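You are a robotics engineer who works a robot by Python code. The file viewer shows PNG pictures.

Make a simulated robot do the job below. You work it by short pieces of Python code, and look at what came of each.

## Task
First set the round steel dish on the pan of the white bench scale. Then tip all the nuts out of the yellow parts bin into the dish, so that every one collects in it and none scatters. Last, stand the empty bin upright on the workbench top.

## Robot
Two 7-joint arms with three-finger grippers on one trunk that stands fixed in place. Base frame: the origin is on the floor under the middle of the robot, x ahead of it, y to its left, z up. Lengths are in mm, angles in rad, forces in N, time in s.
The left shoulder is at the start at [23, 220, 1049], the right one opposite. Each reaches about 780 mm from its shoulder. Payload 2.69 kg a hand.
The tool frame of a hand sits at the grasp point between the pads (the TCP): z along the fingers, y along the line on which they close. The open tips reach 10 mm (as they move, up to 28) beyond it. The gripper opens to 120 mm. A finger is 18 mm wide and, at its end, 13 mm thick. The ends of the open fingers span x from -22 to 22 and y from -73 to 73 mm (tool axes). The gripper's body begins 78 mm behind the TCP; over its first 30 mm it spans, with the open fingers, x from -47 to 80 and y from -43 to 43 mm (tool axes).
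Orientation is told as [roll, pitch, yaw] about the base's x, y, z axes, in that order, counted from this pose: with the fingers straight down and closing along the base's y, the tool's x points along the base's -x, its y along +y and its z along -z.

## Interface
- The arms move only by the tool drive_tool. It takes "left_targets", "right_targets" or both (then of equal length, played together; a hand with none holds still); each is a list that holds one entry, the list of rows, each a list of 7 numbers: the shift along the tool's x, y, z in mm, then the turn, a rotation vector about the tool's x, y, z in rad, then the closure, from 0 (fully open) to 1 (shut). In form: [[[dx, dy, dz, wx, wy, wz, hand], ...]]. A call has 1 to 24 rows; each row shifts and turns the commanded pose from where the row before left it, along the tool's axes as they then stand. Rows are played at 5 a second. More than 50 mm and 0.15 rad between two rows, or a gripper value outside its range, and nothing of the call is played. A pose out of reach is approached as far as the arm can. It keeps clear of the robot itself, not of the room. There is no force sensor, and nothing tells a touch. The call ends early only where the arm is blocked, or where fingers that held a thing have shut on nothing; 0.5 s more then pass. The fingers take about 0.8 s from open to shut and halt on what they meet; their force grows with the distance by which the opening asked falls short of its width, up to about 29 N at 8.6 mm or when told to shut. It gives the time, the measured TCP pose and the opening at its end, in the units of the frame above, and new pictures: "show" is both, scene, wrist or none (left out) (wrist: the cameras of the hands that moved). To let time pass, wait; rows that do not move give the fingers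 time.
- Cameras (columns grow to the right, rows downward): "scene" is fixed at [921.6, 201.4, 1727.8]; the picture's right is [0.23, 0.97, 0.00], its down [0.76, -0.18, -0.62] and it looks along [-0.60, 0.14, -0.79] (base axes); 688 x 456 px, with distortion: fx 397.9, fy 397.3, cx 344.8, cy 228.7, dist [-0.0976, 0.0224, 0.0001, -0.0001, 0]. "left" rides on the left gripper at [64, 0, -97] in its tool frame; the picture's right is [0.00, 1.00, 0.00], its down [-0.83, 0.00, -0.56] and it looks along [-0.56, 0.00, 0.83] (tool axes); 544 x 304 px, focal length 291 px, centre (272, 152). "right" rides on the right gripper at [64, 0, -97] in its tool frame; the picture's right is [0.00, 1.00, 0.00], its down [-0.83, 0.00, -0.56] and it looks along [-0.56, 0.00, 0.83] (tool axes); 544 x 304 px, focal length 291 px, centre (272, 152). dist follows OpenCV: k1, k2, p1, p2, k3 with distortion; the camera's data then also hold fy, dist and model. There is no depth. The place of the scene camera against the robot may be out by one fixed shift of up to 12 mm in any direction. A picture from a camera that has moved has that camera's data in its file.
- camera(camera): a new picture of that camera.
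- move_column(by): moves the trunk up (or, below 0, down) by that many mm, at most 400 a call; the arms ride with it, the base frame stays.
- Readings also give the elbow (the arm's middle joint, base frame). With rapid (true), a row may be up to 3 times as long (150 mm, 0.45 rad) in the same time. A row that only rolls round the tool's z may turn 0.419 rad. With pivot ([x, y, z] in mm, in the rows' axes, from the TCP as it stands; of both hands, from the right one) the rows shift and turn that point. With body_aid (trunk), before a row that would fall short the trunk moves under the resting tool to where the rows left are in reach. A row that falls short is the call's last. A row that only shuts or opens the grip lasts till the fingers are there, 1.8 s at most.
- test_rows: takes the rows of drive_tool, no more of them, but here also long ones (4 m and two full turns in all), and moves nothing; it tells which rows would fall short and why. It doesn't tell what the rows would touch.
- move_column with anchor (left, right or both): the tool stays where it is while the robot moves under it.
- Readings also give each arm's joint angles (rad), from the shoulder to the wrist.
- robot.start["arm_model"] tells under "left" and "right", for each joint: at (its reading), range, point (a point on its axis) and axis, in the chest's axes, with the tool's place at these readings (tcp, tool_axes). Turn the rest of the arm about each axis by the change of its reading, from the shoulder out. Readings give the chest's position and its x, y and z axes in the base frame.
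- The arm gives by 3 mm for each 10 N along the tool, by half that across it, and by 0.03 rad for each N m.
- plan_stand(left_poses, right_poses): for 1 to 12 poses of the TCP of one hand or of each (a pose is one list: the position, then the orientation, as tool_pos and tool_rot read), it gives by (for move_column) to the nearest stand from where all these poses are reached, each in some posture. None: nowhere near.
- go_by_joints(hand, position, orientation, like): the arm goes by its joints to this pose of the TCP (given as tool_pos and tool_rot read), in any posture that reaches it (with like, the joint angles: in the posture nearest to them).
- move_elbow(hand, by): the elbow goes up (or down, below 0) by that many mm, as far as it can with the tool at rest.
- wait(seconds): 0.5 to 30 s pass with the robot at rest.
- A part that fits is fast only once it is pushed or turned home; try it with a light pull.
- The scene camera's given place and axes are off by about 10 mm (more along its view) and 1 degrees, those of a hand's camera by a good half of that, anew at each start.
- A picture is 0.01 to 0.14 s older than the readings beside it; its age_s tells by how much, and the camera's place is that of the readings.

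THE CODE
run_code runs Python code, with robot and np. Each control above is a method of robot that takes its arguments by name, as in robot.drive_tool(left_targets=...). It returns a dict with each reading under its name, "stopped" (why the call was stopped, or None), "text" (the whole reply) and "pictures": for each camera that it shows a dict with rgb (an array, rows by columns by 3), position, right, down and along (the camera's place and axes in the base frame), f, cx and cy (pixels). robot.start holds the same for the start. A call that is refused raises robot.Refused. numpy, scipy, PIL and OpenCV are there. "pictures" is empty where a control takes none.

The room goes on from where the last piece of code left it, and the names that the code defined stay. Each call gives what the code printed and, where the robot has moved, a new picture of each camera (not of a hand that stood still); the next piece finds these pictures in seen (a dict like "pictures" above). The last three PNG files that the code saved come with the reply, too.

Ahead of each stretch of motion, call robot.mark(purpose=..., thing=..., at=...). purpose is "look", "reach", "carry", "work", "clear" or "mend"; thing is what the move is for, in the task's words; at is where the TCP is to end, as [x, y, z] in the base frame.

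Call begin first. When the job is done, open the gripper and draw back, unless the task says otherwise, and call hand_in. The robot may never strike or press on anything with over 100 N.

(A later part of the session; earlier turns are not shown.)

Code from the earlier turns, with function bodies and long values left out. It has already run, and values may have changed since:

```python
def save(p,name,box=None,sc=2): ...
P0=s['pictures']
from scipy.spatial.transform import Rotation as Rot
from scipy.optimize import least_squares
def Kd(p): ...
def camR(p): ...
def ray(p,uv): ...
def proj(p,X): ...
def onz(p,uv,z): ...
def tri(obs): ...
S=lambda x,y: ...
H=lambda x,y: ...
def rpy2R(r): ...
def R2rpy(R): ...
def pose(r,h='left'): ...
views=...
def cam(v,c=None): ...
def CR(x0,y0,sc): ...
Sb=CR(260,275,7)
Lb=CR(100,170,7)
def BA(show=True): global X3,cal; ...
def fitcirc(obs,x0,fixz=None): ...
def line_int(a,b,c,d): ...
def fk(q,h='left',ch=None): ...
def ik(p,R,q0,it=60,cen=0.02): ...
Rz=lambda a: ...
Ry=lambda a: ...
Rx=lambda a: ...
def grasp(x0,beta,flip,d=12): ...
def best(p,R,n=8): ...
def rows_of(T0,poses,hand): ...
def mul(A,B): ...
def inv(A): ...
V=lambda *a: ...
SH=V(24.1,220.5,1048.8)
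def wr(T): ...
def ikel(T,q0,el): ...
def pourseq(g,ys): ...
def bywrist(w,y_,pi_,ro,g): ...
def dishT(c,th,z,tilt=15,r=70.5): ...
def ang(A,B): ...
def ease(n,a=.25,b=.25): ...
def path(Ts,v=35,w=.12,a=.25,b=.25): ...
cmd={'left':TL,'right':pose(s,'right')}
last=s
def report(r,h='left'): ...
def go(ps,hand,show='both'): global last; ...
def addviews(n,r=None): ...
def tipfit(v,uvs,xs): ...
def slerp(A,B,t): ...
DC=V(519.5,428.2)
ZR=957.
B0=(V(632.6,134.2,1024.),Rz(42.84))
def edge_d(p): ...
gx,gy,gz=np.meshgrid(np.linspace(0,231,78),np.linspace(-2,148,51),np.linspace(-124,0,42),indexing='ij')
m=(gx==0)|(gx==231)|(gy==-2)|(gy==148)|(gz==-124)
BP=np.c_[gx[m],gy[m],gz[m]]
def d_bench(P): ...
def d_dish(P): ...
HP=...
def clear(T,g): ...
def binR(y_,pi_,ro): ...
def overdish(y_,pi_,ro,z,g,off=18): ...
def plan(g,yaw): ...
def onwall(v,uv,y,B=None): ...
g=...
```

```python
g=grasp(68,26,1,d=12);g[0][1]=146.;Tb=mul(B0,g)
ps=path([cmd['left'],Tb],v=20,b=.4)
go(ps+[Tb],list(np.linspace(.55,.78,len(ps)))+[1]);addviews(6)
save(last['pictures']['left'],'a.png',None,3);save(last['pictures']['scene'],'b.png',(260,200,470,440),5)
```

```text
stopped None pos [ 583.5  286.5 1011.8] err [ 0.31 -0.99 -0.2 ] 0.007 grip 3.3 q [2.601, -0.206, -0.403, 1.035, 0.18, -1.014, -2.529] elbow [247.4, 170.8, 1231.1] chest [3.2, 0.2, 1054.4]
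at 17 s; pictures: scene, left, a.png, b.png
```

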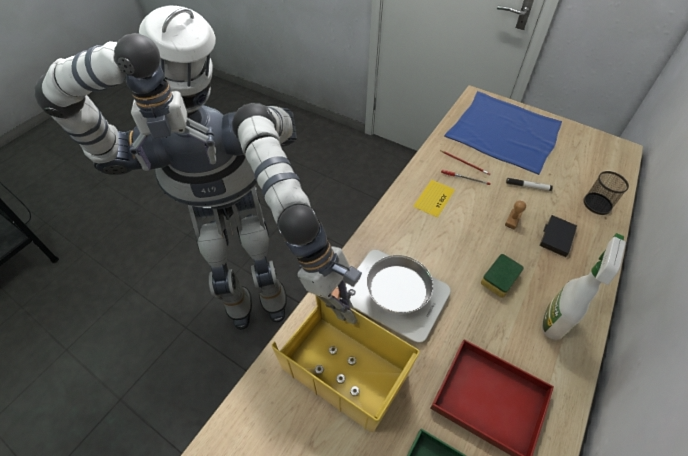

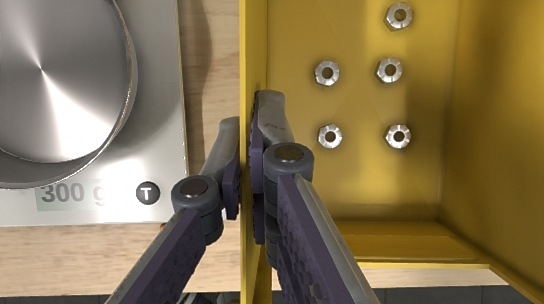

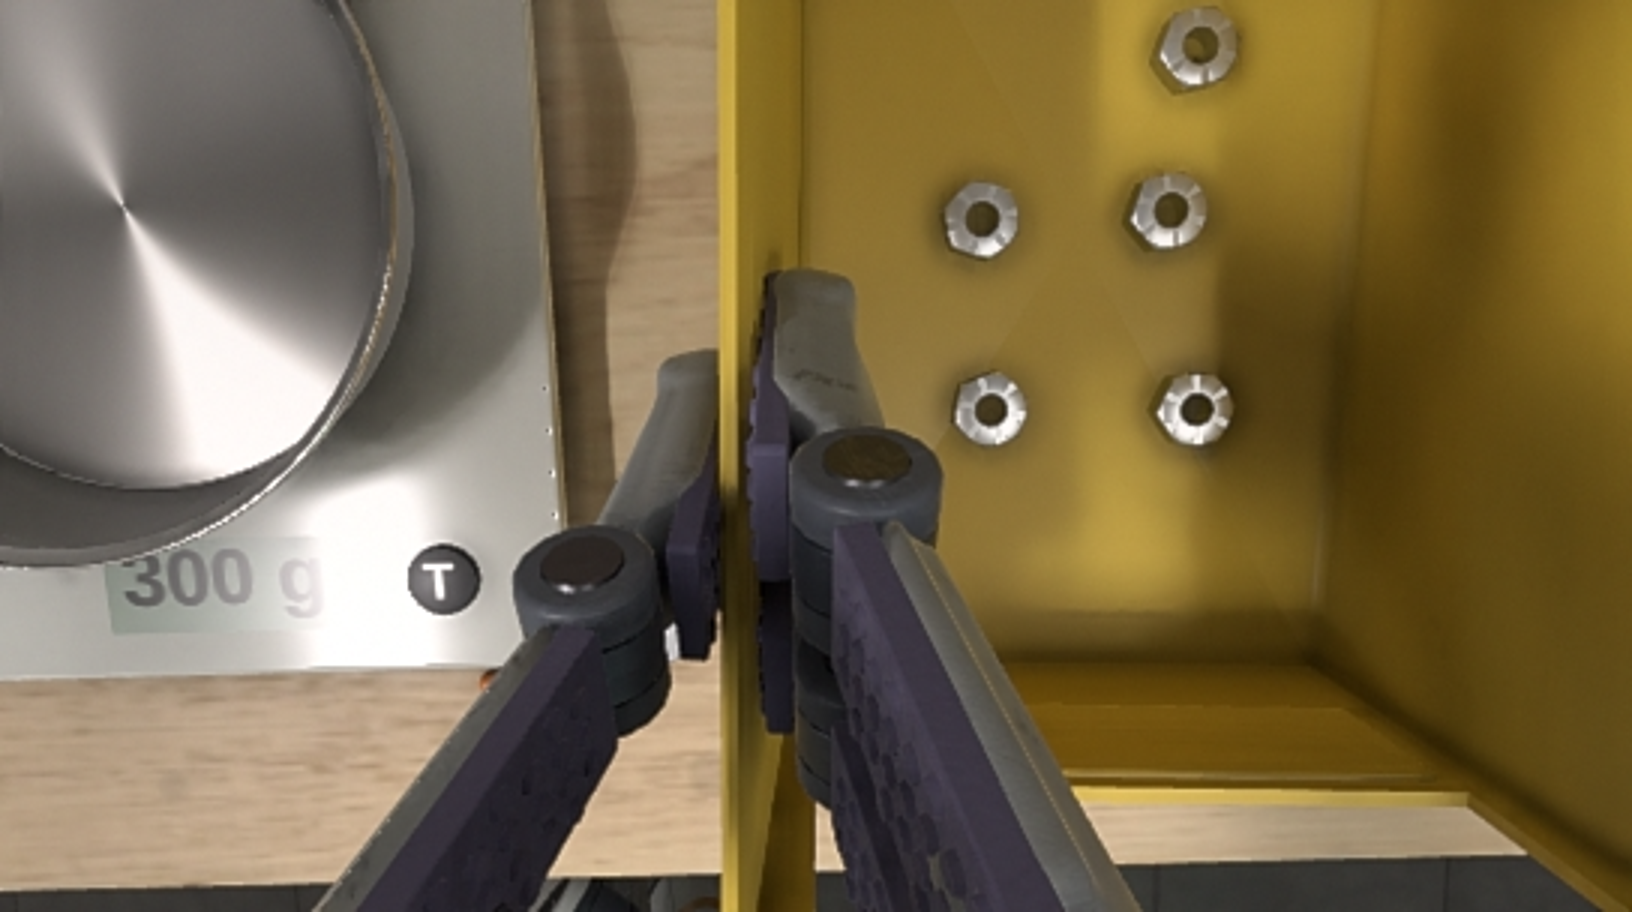

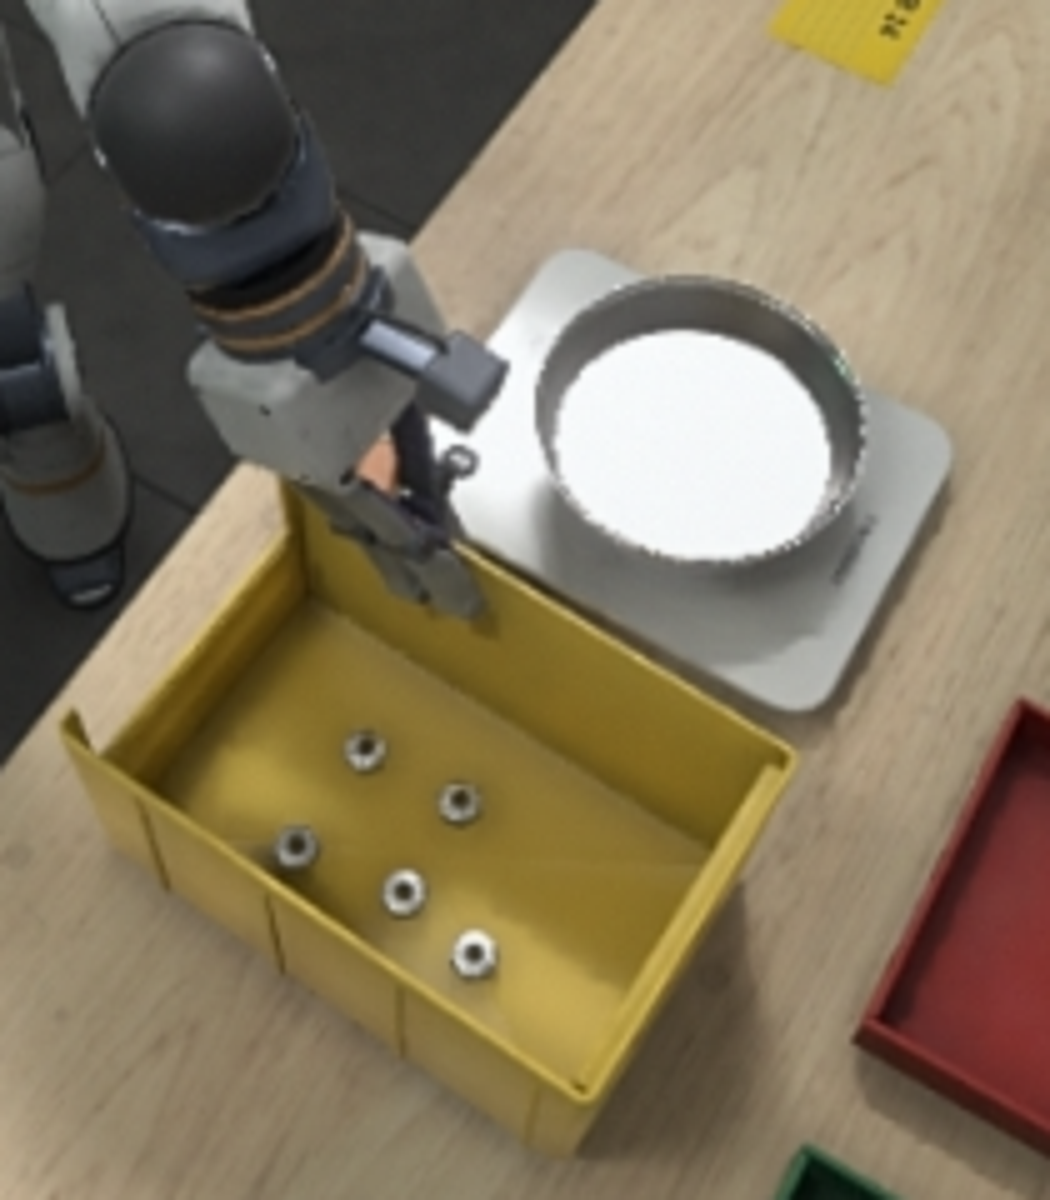

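```python
YAW=-22
W=plan(g,YAW)
W[2]=bywrist((480,260,1240),35,-30,12,g)
ps=path(W[:3],v=18,w=.06,a=.2,b=.25)
print(len(ps),[round(min(clear(T,g)['bin_dish'],clear(T,g)['bin_bench'])) for T in ps])
t=robot.test_rows(left_targets=[rows_of(cmd['left'],ps+W[3:],1)]);print(t['text'])
if 'every row' in t['text']:
    robot.mark(purpose='carry',thing='yellow parts bin',at=[float(x) for x in W[5][0]])
    go(ps,1);addviews(7);save(last['pictures']['left'],'a.png',None,3);save(last['pictures']['scene'],'b.png',(250,200,520,456),4)
```

```text
15 [3, 12, 26, 40, 49, 42, 46, 46, 50, 40, 33, 33, 33, 33, 33]
every row is in reach
clock: 18.7
left_tool_pos: [586.0, 312.8, 1098.5]
left_tool_rot: [-0.08, 0.71, -2.479]
left_grip_width: 0.0
left_joint angles: [2.74, -0.258, -0.436, 1.091, 0.023, -0.915, -2.532]
left_elbow: [219.5, 157.2, 1254.5]
right_tool_pos: [281.3, 10.5, 1202.5]
right_tool_rot: [0.0, -0.001, 0.001]
right_grip_width: 119.9
right_joint angles: [2.964, 0.021, 1.272, 1.077, -0.45, -1.913, 1.082]
right_elbow: [156.0, -200.4, 1308.1]
left joints allow a turn about the tool's z of: [0.873, -0.873]
trunk travel left (down, up): [-411.0, 27.0]
chest position: [5.2, -0.0, 1053.2]
chest axes: [[0.9664, 0.0, -0.2569], [0.0, 1.0, 0.0], [0.2569, 0.0, 0.9664]]
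stopped in row 9 (left hand): the held thing left the tool; the commanded pose is now the measured one
stopped stopped in row 9 (left hand): the held thing left the tool; the commanded pose is now the measured one pos [ 586.   312.8 1098.5] err [-18.22 -84.44 -22.06] 0.3 grip 0.0 q [2.74, -0.258, -0.436, 1.091, 0.023, -0.915, -2.532] elbow [219.5, 157.2, 1254.5] chest [5.2, -0.0, 1053.2]
at 19 s; pictures: scene, left, a.png, b.png
```

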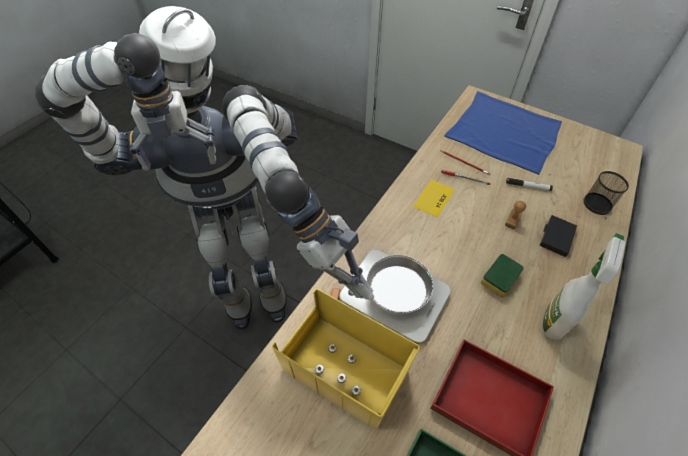

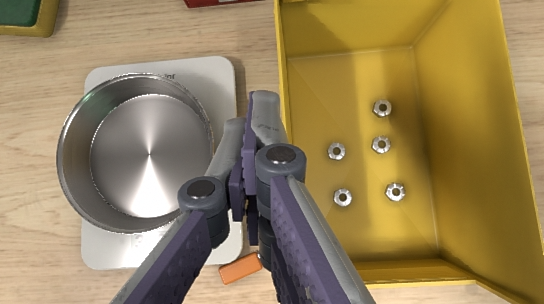

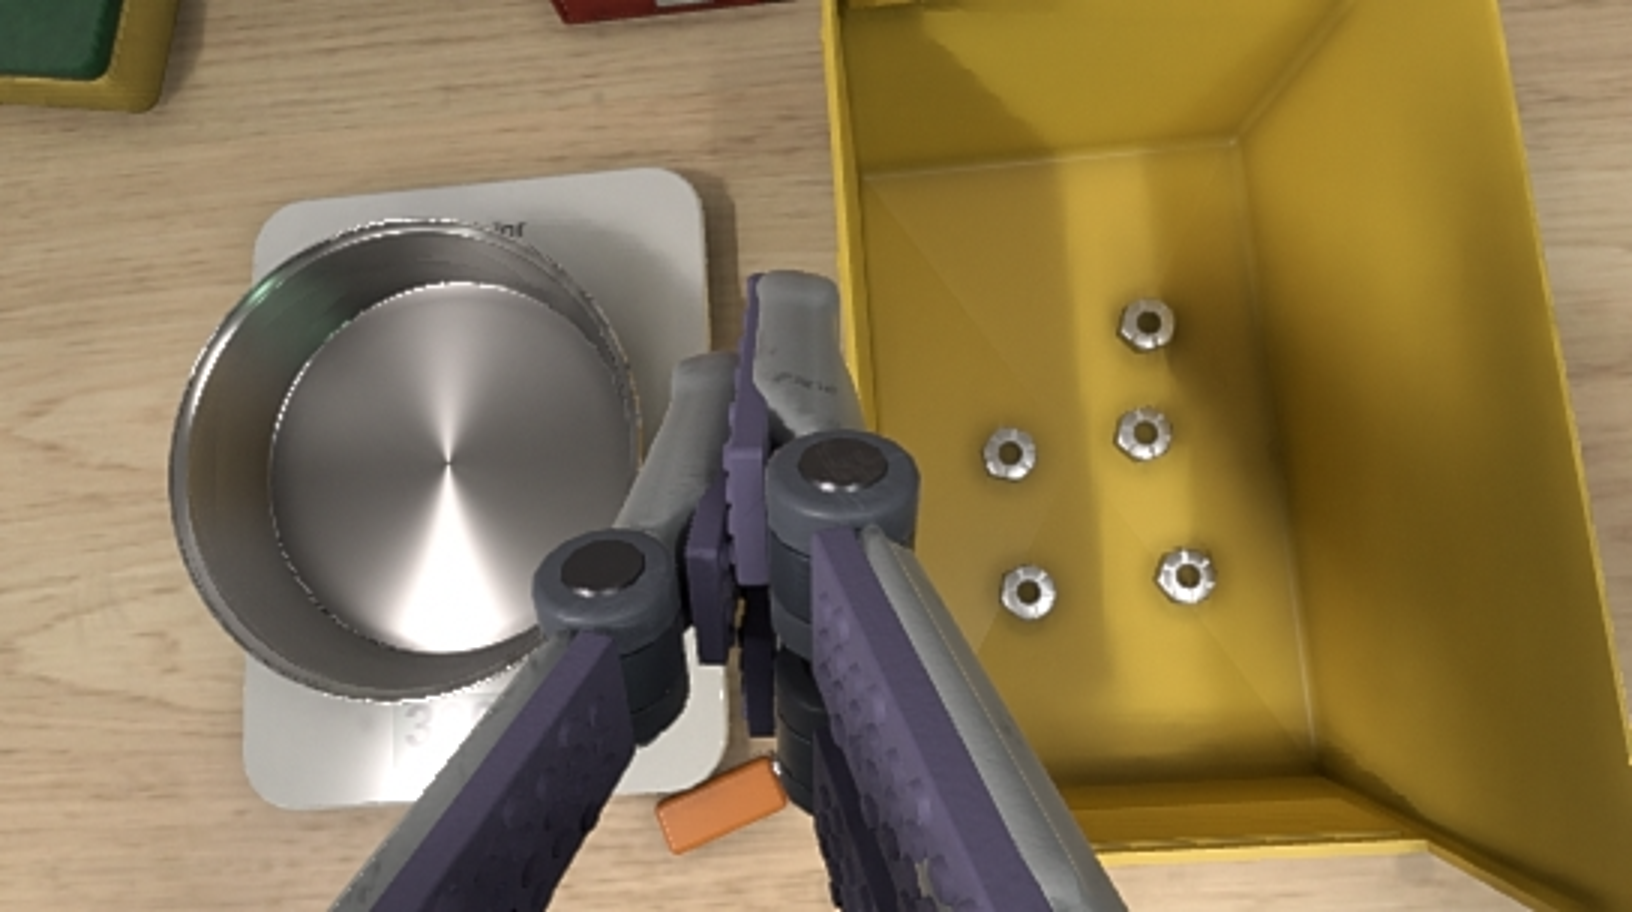

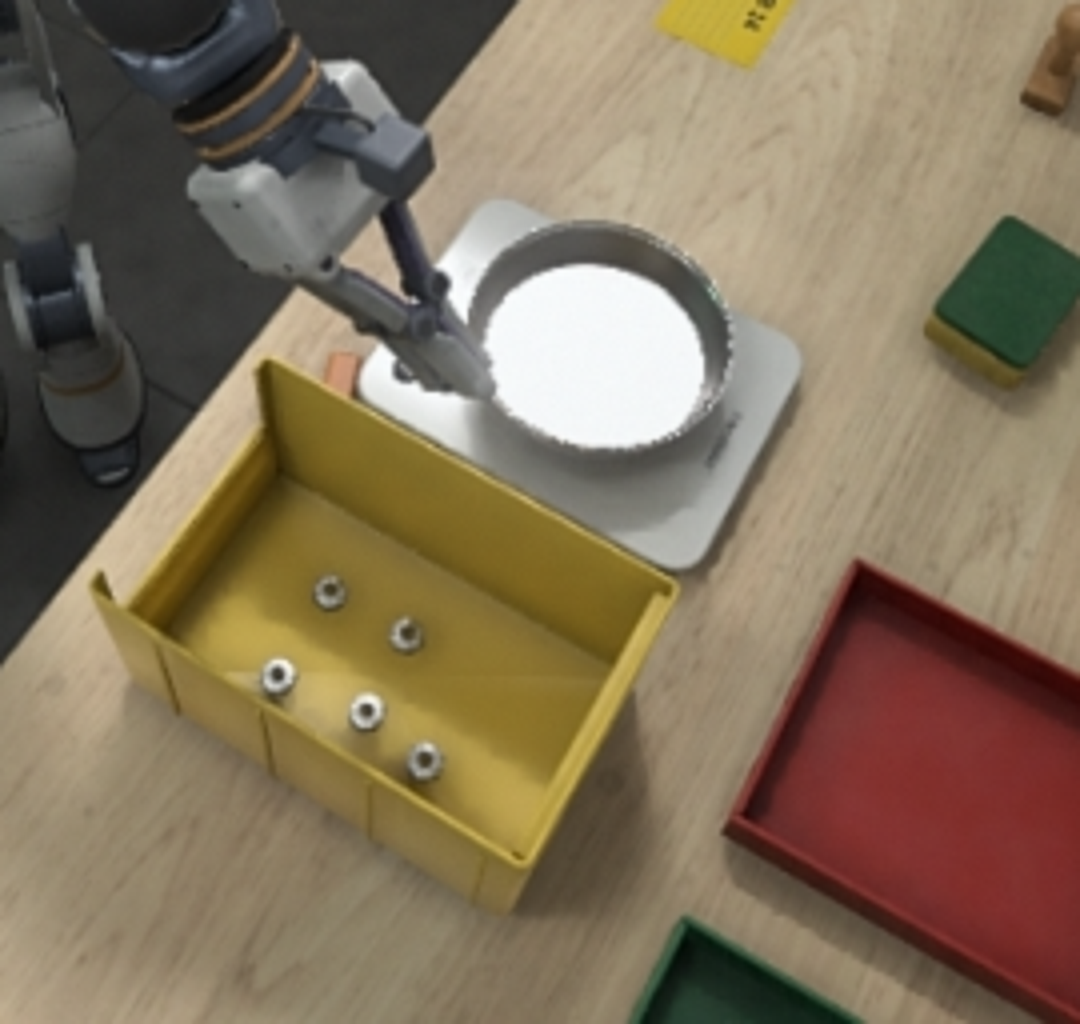

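```python
cmd['left']=pose(last)
toB=lambda p,B=None:(B or B0)[1].T@(p-(B or B0)[0])
for t in [(828,10),(850,300),(1497,10),(1620,720)]: print('top',t,toB(onz(cam('L7'),H(*t),1024)))
for v,tt in [('L7',[(1322,777),(1236,141),(862,178)]),('L6',[(1308,662)]),('L5',[(1222,606),(815,602)])]:
    for t in tt: print('floor',v,toB(onz(cam(v),H(*t),903)))
print('lip',toB(onz(cam('L7'),H(1427,851),956)),toB(onz(cam('L6'),H(1467,805),956)),toB(onz(cam('L5'),H(1311,676),956)))
for a,b in zip([(1200,45),(983,217),(1172,208),(990,409),(1197,409)],[(1149,321),(1010,453),(1146,432),(1029,592),(1188,576)]):
    print('nut',toB(onz(cam('L6'),H(*a),911)),toB(onz(cam('L7'),H(*b),911)))
A=np.hstack([views[v][1]['rgb'][280:440,265:430] for v in('S0','S7')]);save(A,'a.png',None,5)
for x0,be,d in[(108,29,34),(108,33,28),(120,36,24),(66,22,42)]:
    g2=grasp(x0,be,1,d=d);g2[0][1]=146.
    W=plan(g2,-24);print(x0,be,d,'body gap',78*np.cos(np.radians(be))-47*np.sin(np.radians(be))-d,[round(clear(T,g2)['wrist']) for T in W[-3:]],round(clear(W[0],g2)['reach']))
    c=cam(('left',P0['left'],g2));print(proj(c,[[3,0,-121],[10,4,-60],[10,4,-30]]).round().tolist())
```

```text
top (828, 10) [208.52 152.93   0.  ]
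top (850, 300) [137.89 149.89   0.  ]
top (1497, 10) [197.29   4.5    0.  ]
top (1620, 720) [44.32 -0.44  0.  ]
floor L7 [   6.13    2.3  -121.  ]
floor L7 [ 229.11   10.96 -121.  ]
floor L7 [ 223.07  147.22 -121.  ]
floor L6 [   5.37    5.71 -121.  ]
floor L5 [   3.81    3.96 -121.  ]
floor L5 [   4.07  140.56 -121.  ]
lip [ -1.1    1.18 -68.  ] [ -5.37   1.05 -68.  ] [ -3.44   2.84 -68.  ]
nut [ 158.12   47.44 -113.  ] [ 161.11   49.22 -113.  ]
nut [ 118.7    96.87 -113.  ] [ 116.52   99.37 -113.  ]
nut [ 121.05   51.76 -113.  ] [ 122.15   53.06 -113.  ]
nut [  72.57   93.69 -113.  ] [  68.97   95.56 -113.  ]
nut [  72.94   42.74 -113.  ] [  73.01   42.89 -113.  ]
108 29 34 body gap 11.434285005295031 [69, 32, 14] 528
[[462.0, 297.0], [531.0, 353.0], [596.0, 409.0]]
108 33 28 body gap 11.818269654036797 [66, 31, 14] 518
[[463.0, 307.0], [533.0, 358.0], [598.0, 411.0]]
120 36 24 body gap 11.477418703499666 [67, 32, 14] 519
[[465.0, 332.0], [536.0, 387.0], [602.0, 445.0]]
66 22 42 body gap 12.713830765661555 [65, 30, 13] 516
[[467.0, 227.0], [540.0, 269.0], [608.0, 315.0]]
at 19 s; pictures: a.png
```

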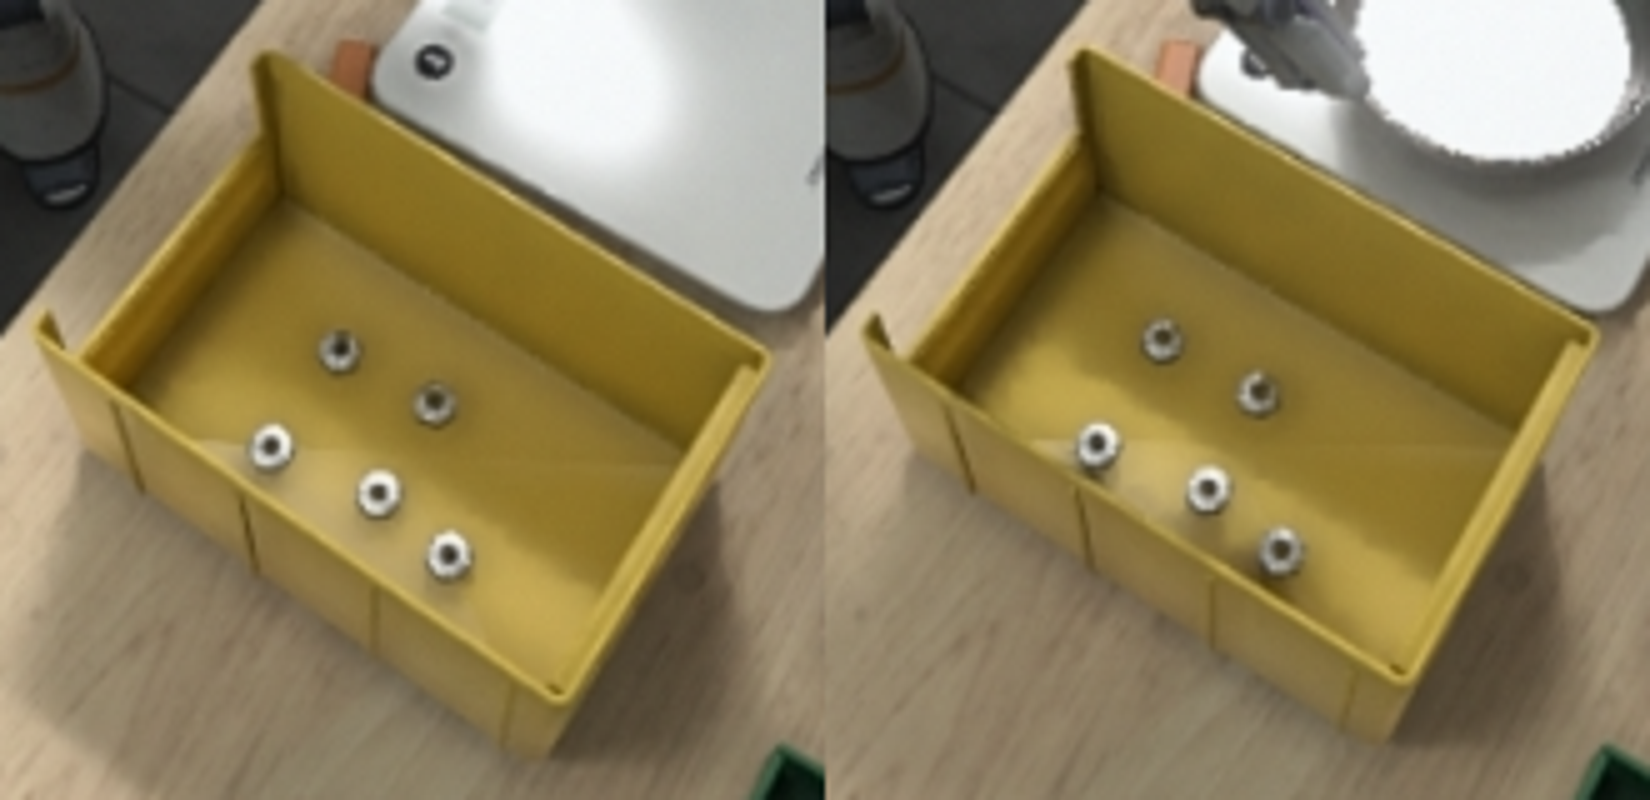

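```python
B1=(B0[0]+B0[1]@V(1,-.5,0),Rz(42.84+2.0))
g=grasp(108,30,1,d=33);g[0][1]=146.;Tb=mul(B1,g)
Tu=(Tb[0]+B1[1]@V(-16,0,88),slerp(cmd['left'][1],Tb[1],.75))
p1=path([cmd['left'],Tu],v=6,w=.05,a=.3,b=0.01);p2=path([Tu,Tb],v=18,w=.05,a=.2,b=.4)
ps=p1+p2
t=robot.test_rows(left_targets=[rows_of(cmd['left'],ps,.6)]);print(len(p1),len(p2),t['text'])
if 'every row' in t['text']:
    robot.mark(purpose='mend',thing='yellow parts bin',at=[float(x) for x in Tb[0]])
    go(ps+[Tb],[.68]*len(ps)+[1]);addviews(8)
    save(last['pictures']['left'],'a.png',None,3);save(last['pictures']['scene'],'b.png',(260,200,470,440),5)
```

```text
5 8 every row is in reach
stopped None pos [607.7 313.9 992.2] err [ 0.4  -0.29  1.2 ] 0.006 grip 3.4 q [2.517, -0.15, -0.384, 0.963, 0.061, -0.935, -2.44] elbow [264.0, 186.3, 1211.1] chest [5.3, -0.0, 1053.2]
at 23 s; pictures: scene, left, a.png, b.png
```

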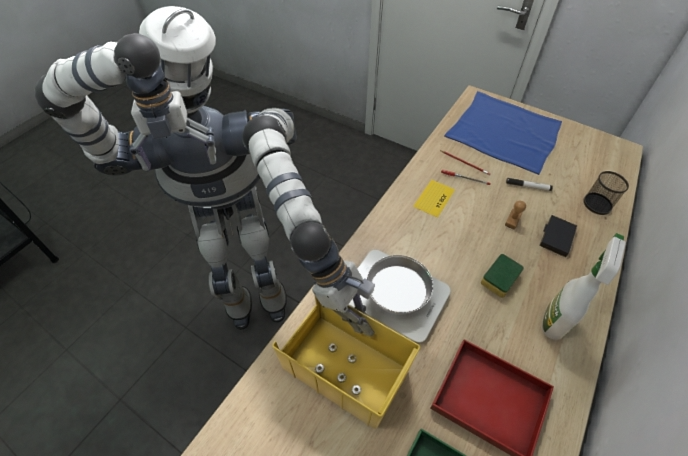

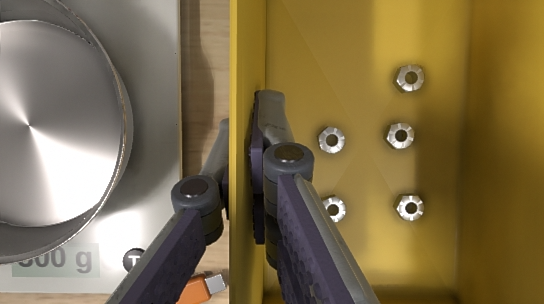

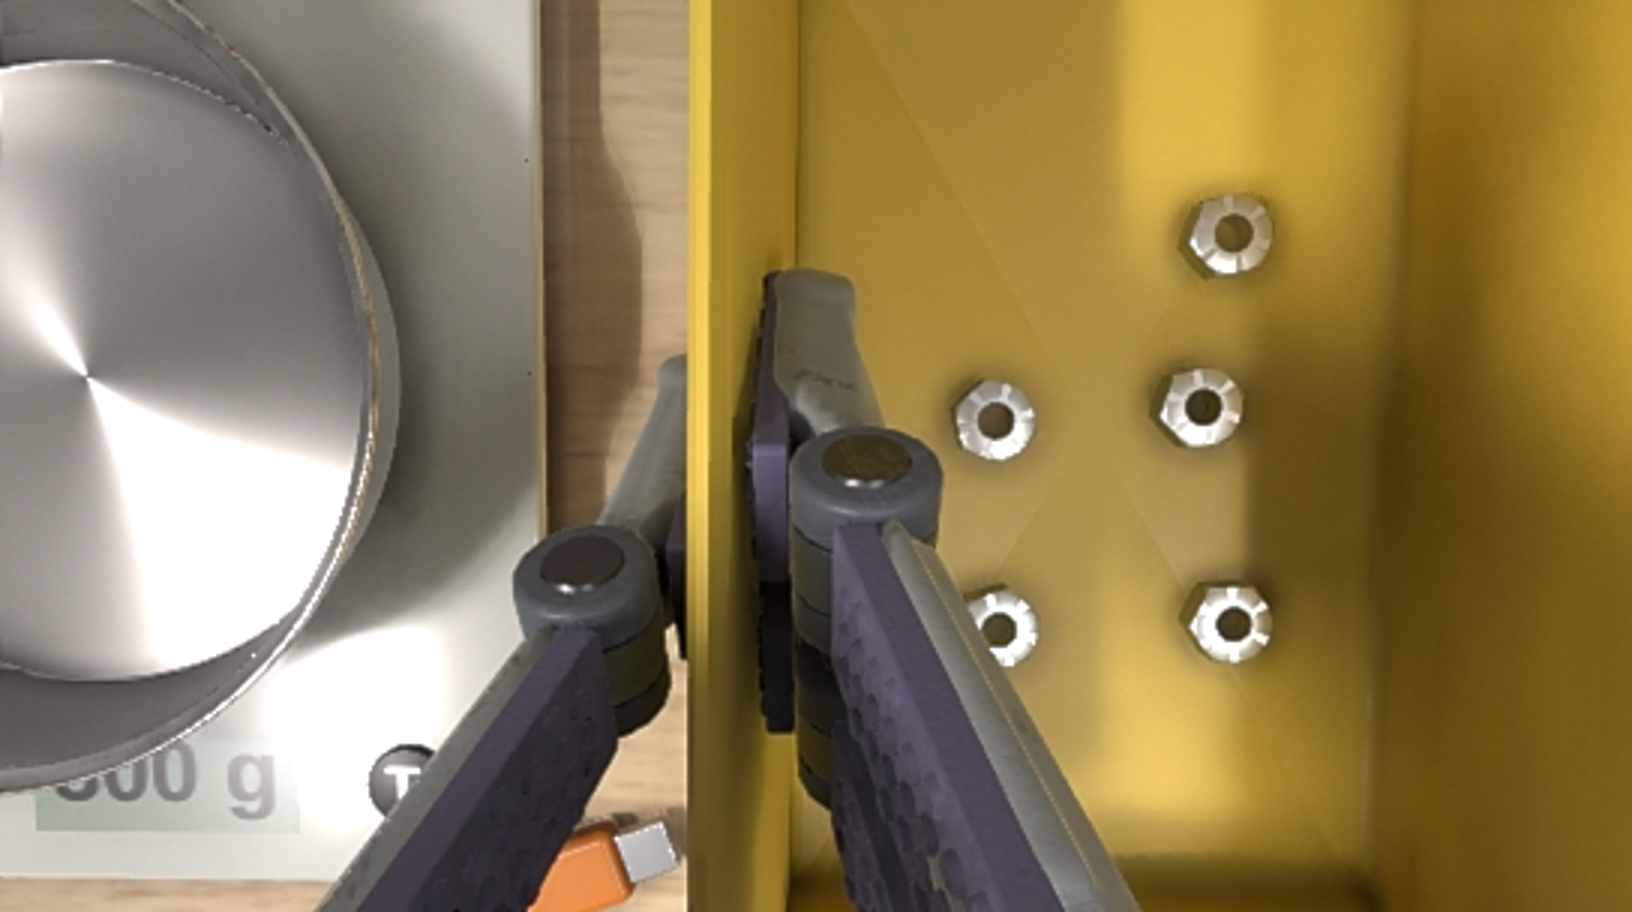

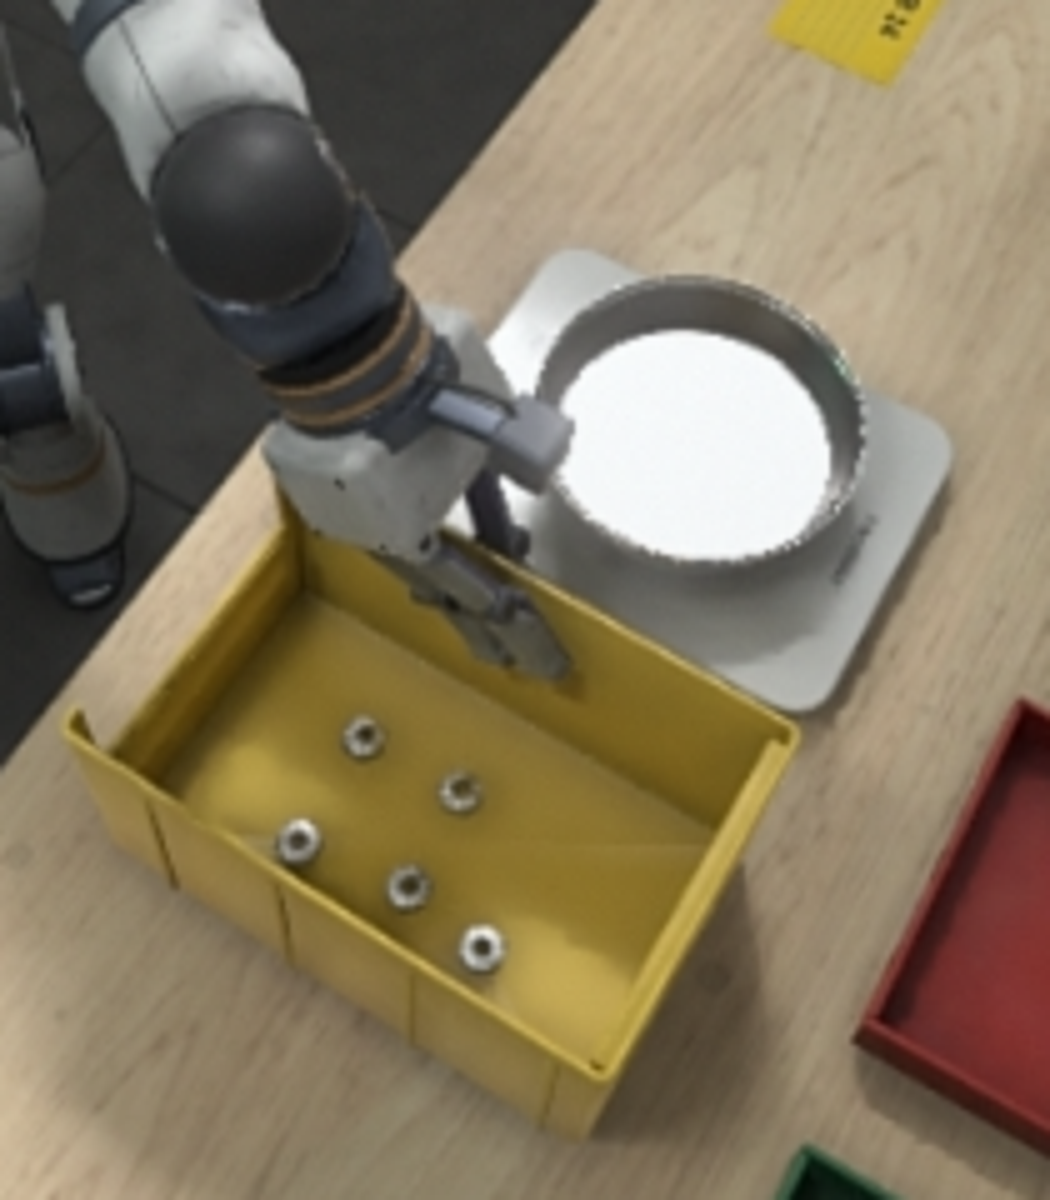

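```python
T1=(Tb[0]+V(-3,0,25),Tb[1])
robot.mark(purpose='carry',thing='yellow parts bin',at=[float(x) for x in plan(g,YAW)[5][0]])
go(path([Tb,T1],v=8,a=.4,b=.3),1);addviews(9)
save(last['pictures']['left'],'a.png',None,3);save(last['pictures']['scene'],'b.png',(260,200,470,440),5)
```

```text
stopped None pos [ 603.7  313.5 1014.7] err [-0.6  -0.69 -1.3 ] 0.002 grip 3.4 q [2.548, -0.14, -0.379, 0.925, 0.051, -1.002, -2.457] elbow [259.9, 191.6, 1219.7] chest [5.5, 0.1, 1053.1]
at 24 s; pictures: scene, left, a.png, b.png
```

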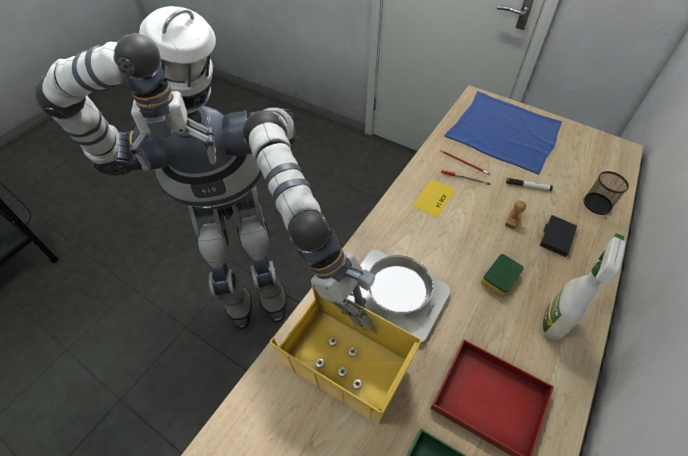

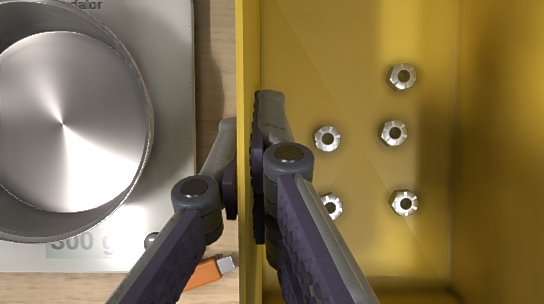

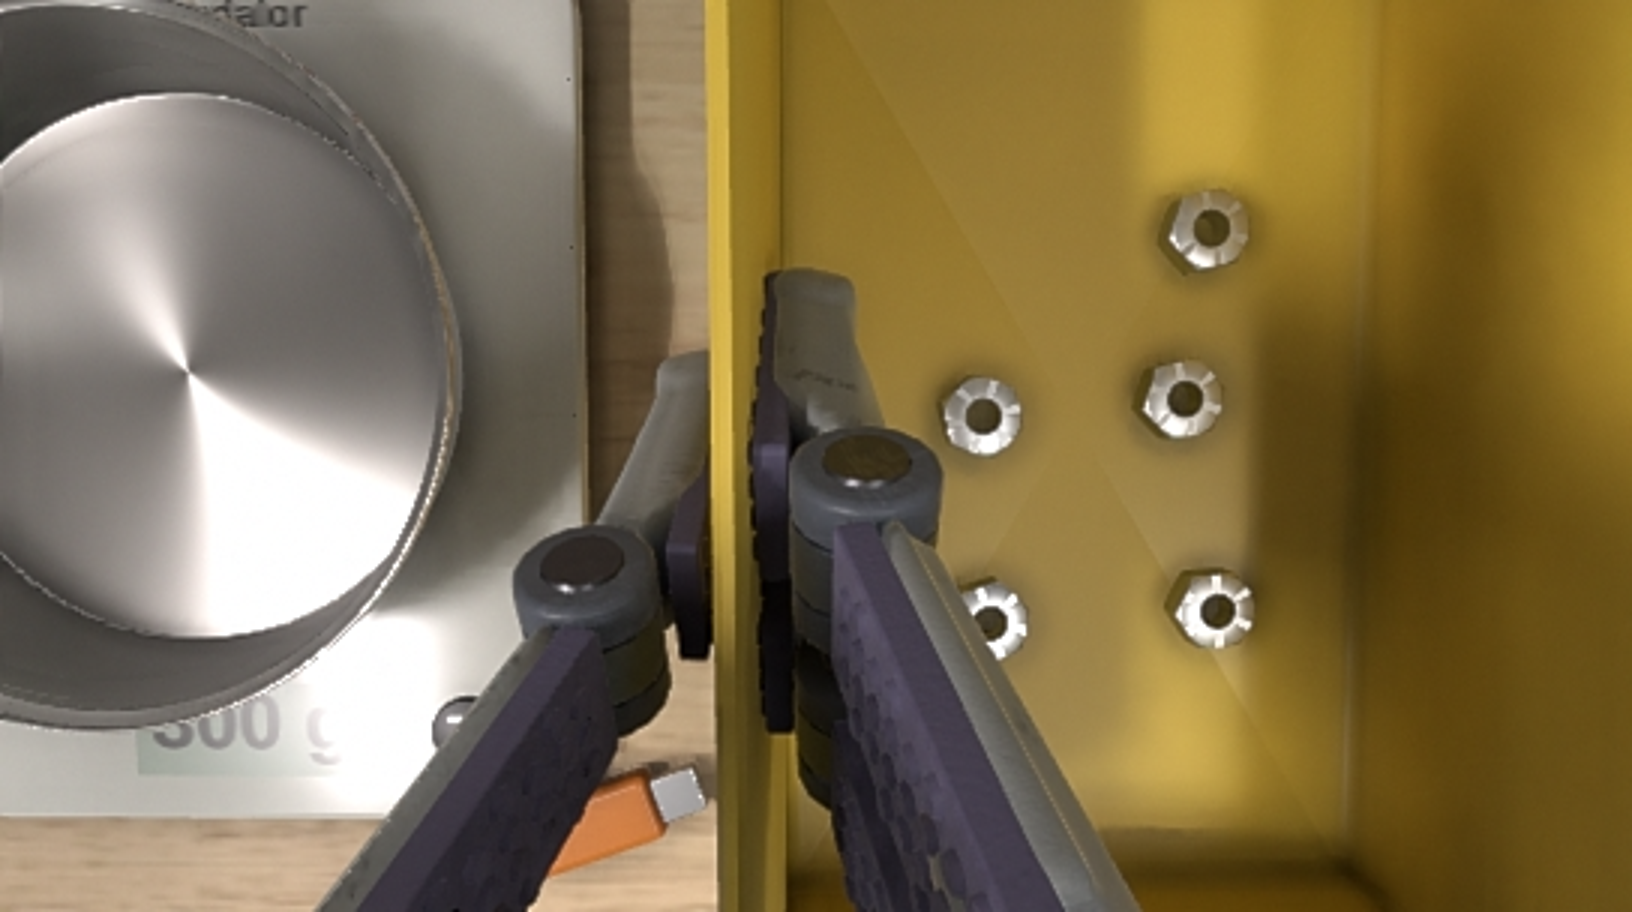

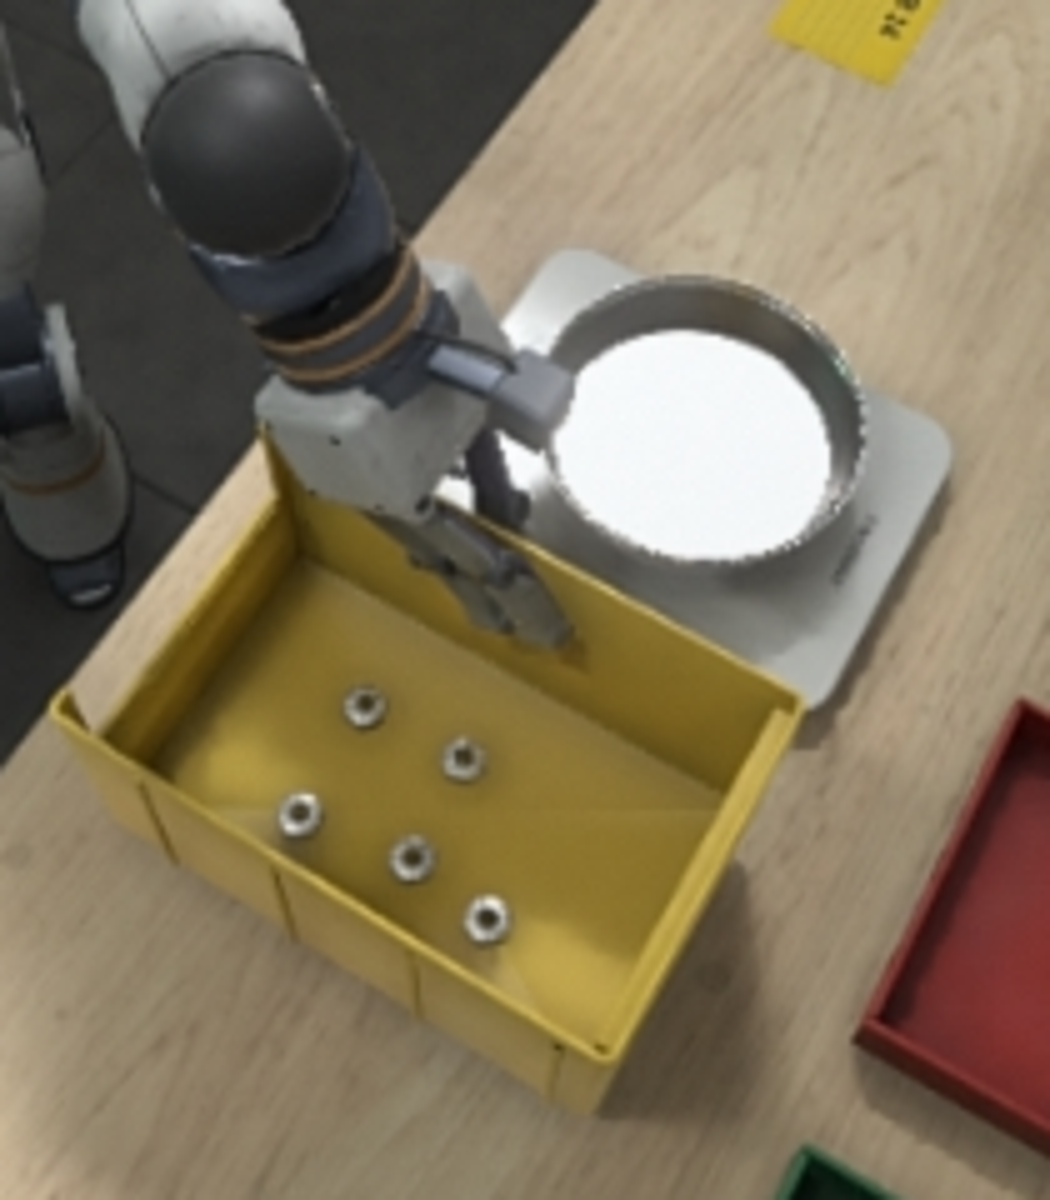

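```python
W=plan(g,YAW)
W[0]=T1;W[1]=mul((B1[0]+V(-8,0,48),binR(44,-8,0)),g)
W[2]=bywrist((480,240,1222),35,-30,12,g)
W[3]=bywrist((475,305,1225),17,-36,40,g);W[4]=bywrist((440,315,1180),YAW+12,-31,70,g)
ps=path(W[:3],v=14,w=.05,a=.2,b=.25)
print(len(ps),[round(min(clear(T,g)['bin_dish'],clear(T,g)['bin_bench'])) for T in ps])
t=robot.test_rows(left_targets=[rows_of(cmd['left'],ps+W[3:],1)]);print(t['text'])
if 'every row' in t['text']:
    go(ps,1);addviews(10);save(last['pictures']['left'],'a.png',None,3);save(last['pictures']['scene'],'b.png',(250,200,520,456),4)
```

```text
15 [2, 9, 21, 32, 39, 44, 45, 45, 47, 46, 37, 30, 28, 27, 27]
every row is in reach
stopped None pos [ 611.6  380.7 1114.4] err [-0.22 -0.03 -1.06] 0.006 grip 3.4 q [2.679, -0.307, -0.583, 1.236, -0.188, -0.511, -2.426] elbow [229.6, 147.0, 1243.4] chest [5.5, 0.2, 1053.2]
at 27 s; pictures: scene, left, a.png, b.png
```

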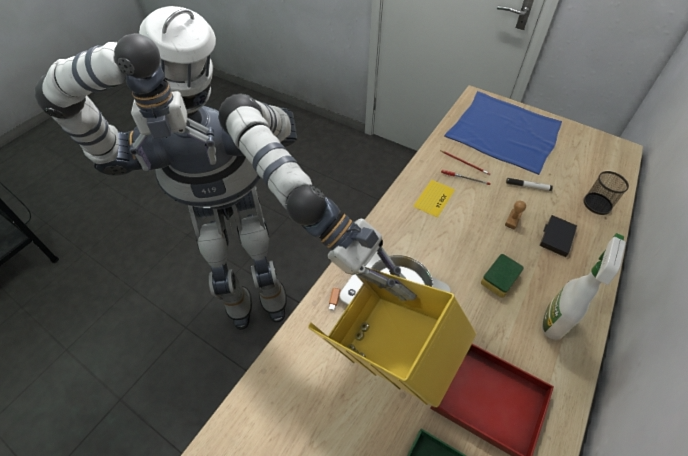

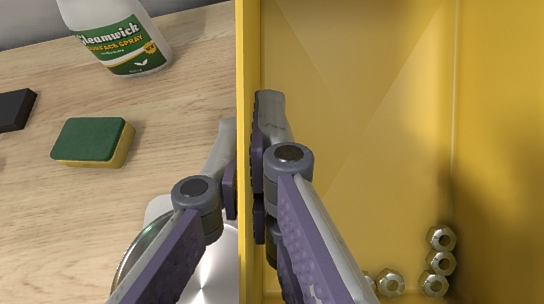

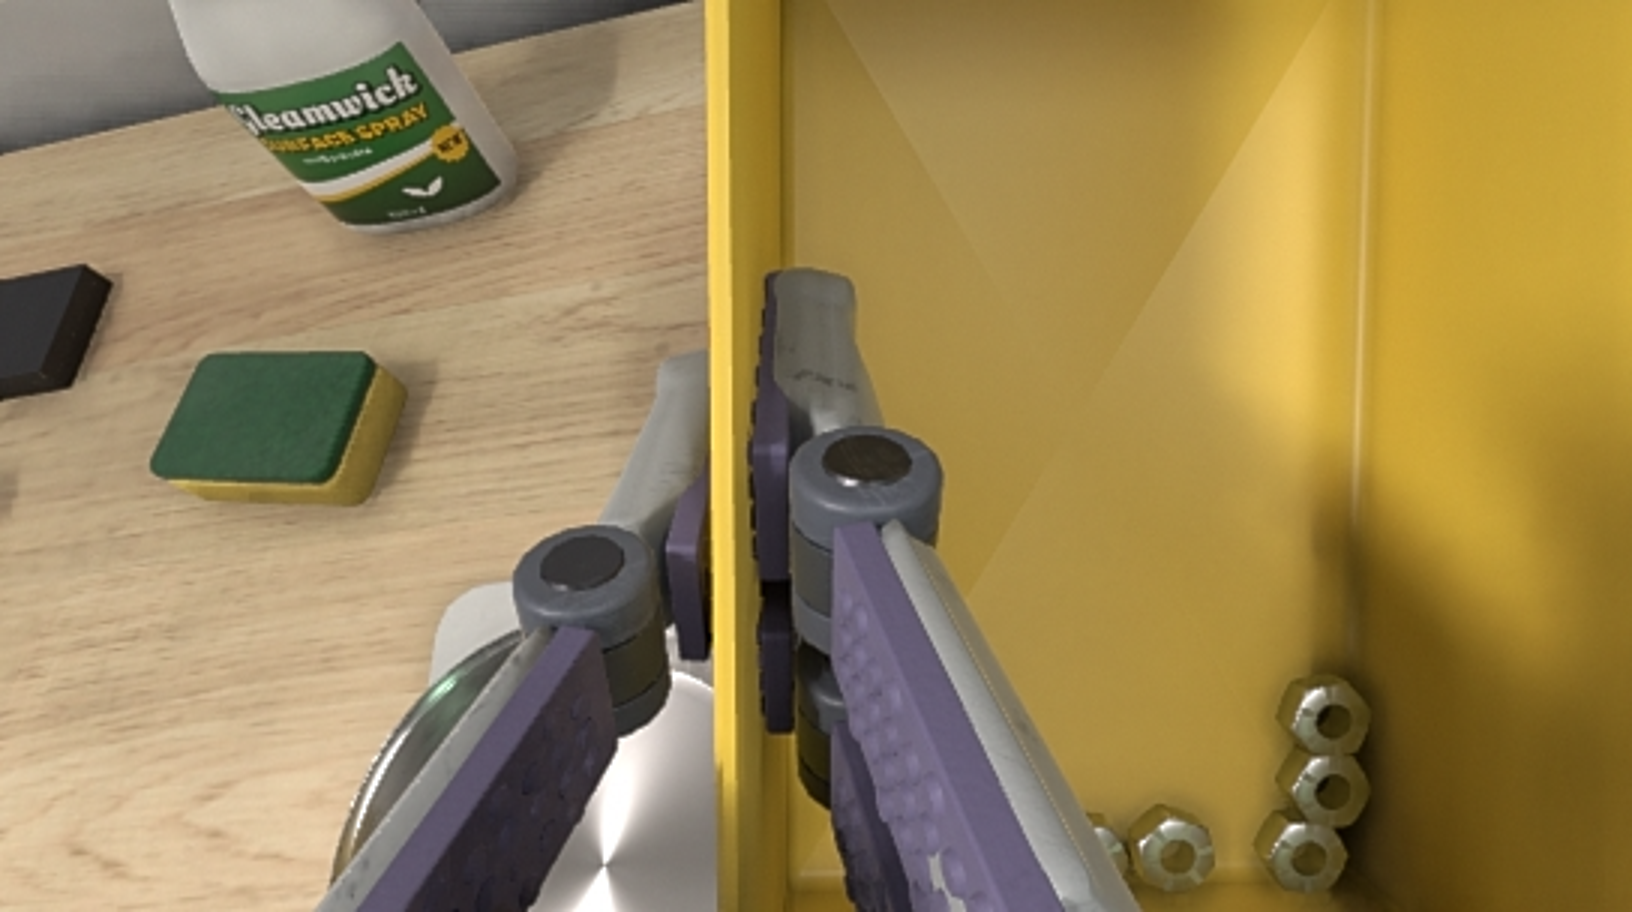

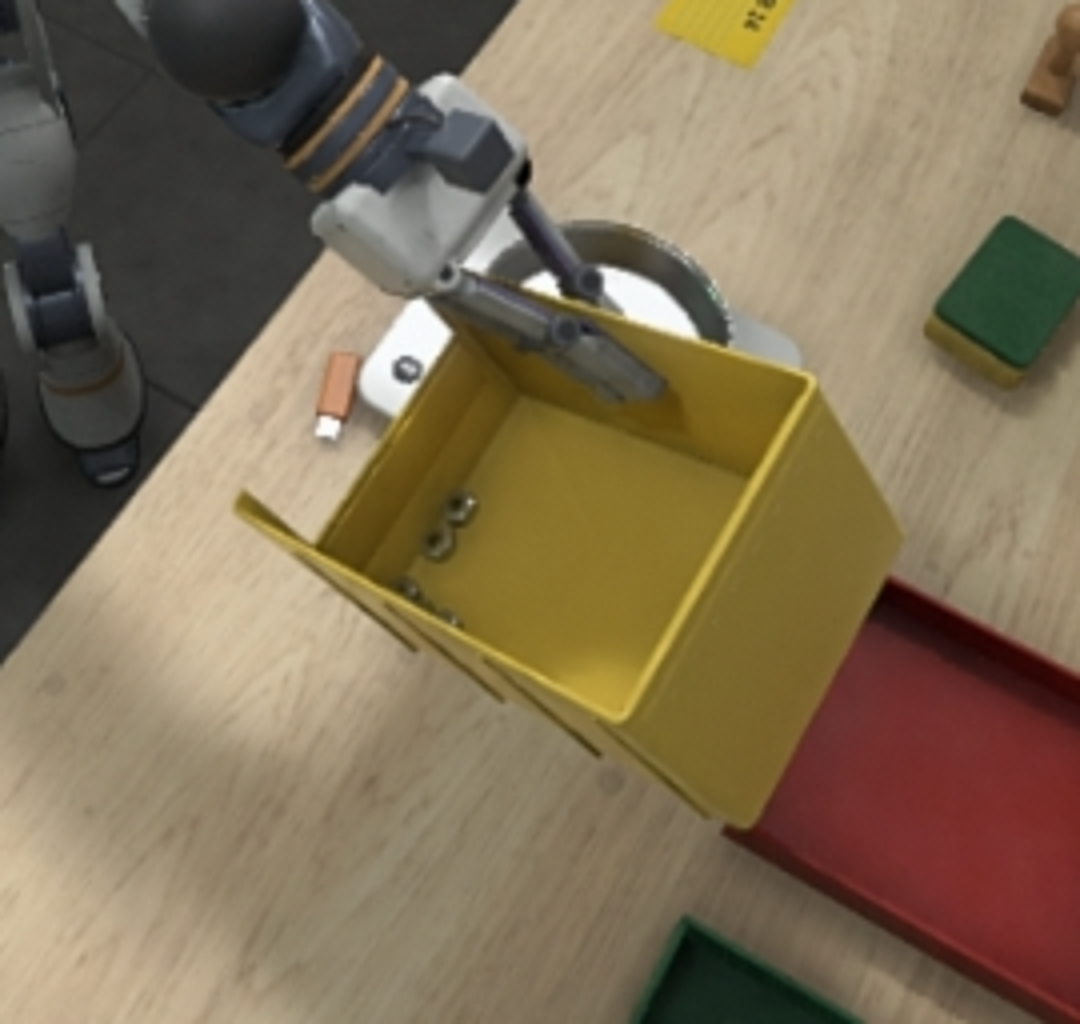

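```python
BM={k:toB(X3[k]) for k in('binFR','binFL','binBL')}
BM['binBR']=toB(onz(cam('S0'),Sb(820,1022),1024));print(BM)
def linedist(c,B,a,b,uv):
    o,d=ray(c,uv);A=B[0]+B[1]@V(*a);Bb=B[0]+B[1]@V(*b);n=np.cross(A-o,Bb-o);return c['f']*(n@d)/np.linalg.norm(n)
def fitg(T,pobs,lobs,g0):
    def mk(x): return g0[0]+x[:3],Rot.from_rotvec(x[3:]).as_matrix()@g0[1]
    def res(x):
        B=mul(T,inv(mk(x)));r=list(x/np.array([5,1.5,5,.08,.08,.05]))
        for v,X,uv in pobs: r+=list((proj(cam(v),B[0]+B[1]@X)[0]-uv)/(.7 if v[0]=='S' else 2))
        for v,a,b,uv in lobs: r.append(linedist(cam(v),B,a,b,uv)/(.7 if v[0]=='S' else 2))
        return np.array(r)
    o=least_squares(res,np.zeros(6));print(o.x[:3],np.degrees(o.x[3:]),o.fun[6:]);return mk(o.x)
Sx=CR(250,200,4)
topL=((0,146,0),(230,146,0));flR=((0,3.5,-121),(230,3.5,-121))
g1=fitg(pose(last),[('S10',BM['binFR'],Sx(236,506)),('S10',BM['binBL'],Sx(811,374)),('S10',BM['binBR'],Sx(623,721)),('L10',V(4,4,-121),H(1345,885))],
 [('L10',*topL,H(715,10)),('L10',*topL,H(727,900)),('L10',*flR,H(1375,20)),('L10',*flR,H(1360,600))],g)
def plan2(g,yaw):
    return [cmd['left'],bywrist((475,305,1225),17,-33,42,g),bywrist((440,315,1175),yaw+10,-29,70,g),overdish(yaw,-26,86,986,g),overdish(yaw,-24,104,956,g),overdish(yaw,-23,116,948,g),overdish(yaw,-22,130,948,g),overdish(yaw,-20,140,965,g)]
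for yaw in(-18,-22,-26):
    W=plan2(g1,yaw);ps=path(W[:4],v=20,w=.1,a=.15,b=.25)
    print(yaw,len(ps),[round(clear(T,g1)['bin_dish']) for T in ps+W[4:]],[round(clear(T,g1)['wrist']) for T in W[4:]])
    print(robot.test_rows(left_targets=[rows_of(cmd['left'],(ps+W[4:])[:24],1)])['text'])
```

```text
{'binFR': array([ 0.9 , -0.13,  0.75]), 'binFL': array([  1.29, 145.46,  -0.41]), 'binBL': array([231.77, 145.45,  -0.35]), 'binBR': array([231.51,  -1.24,   0.  ])}
[-0.15 -1.2  -2.66] [-2.95 -0.14 -1.19] [-2.55  0.76  0.26  1.28 -1.22  0.83  0.55 -1.62  1.59  0.37  0.81  0.49]
-18 16 [30, 33, 35, 34, 31, 27, 20, 15, 12, 12, 14, 17, 18, 20, 21, 22, 17, 16, 15, 29] [126, 84, 39, 19]
every row is in reach
-22 16 [30, 33, 34, 33, 30, 26, 20, 16, 13, 13, 15, 17, 18, 20, 21, 22, 17, 16, 15, 29] [127, 85, 42, 23]
every row is in reach
-26 17 [30, 32, 33, 33, 30, 27, 22, 19, 16, 16, 16, 18, 19, 18, 20, 21, 22, 17, 16, 15, 29] [127, 86, 45, 27]
every row is in reach
at 27 s; pictures: scene
```

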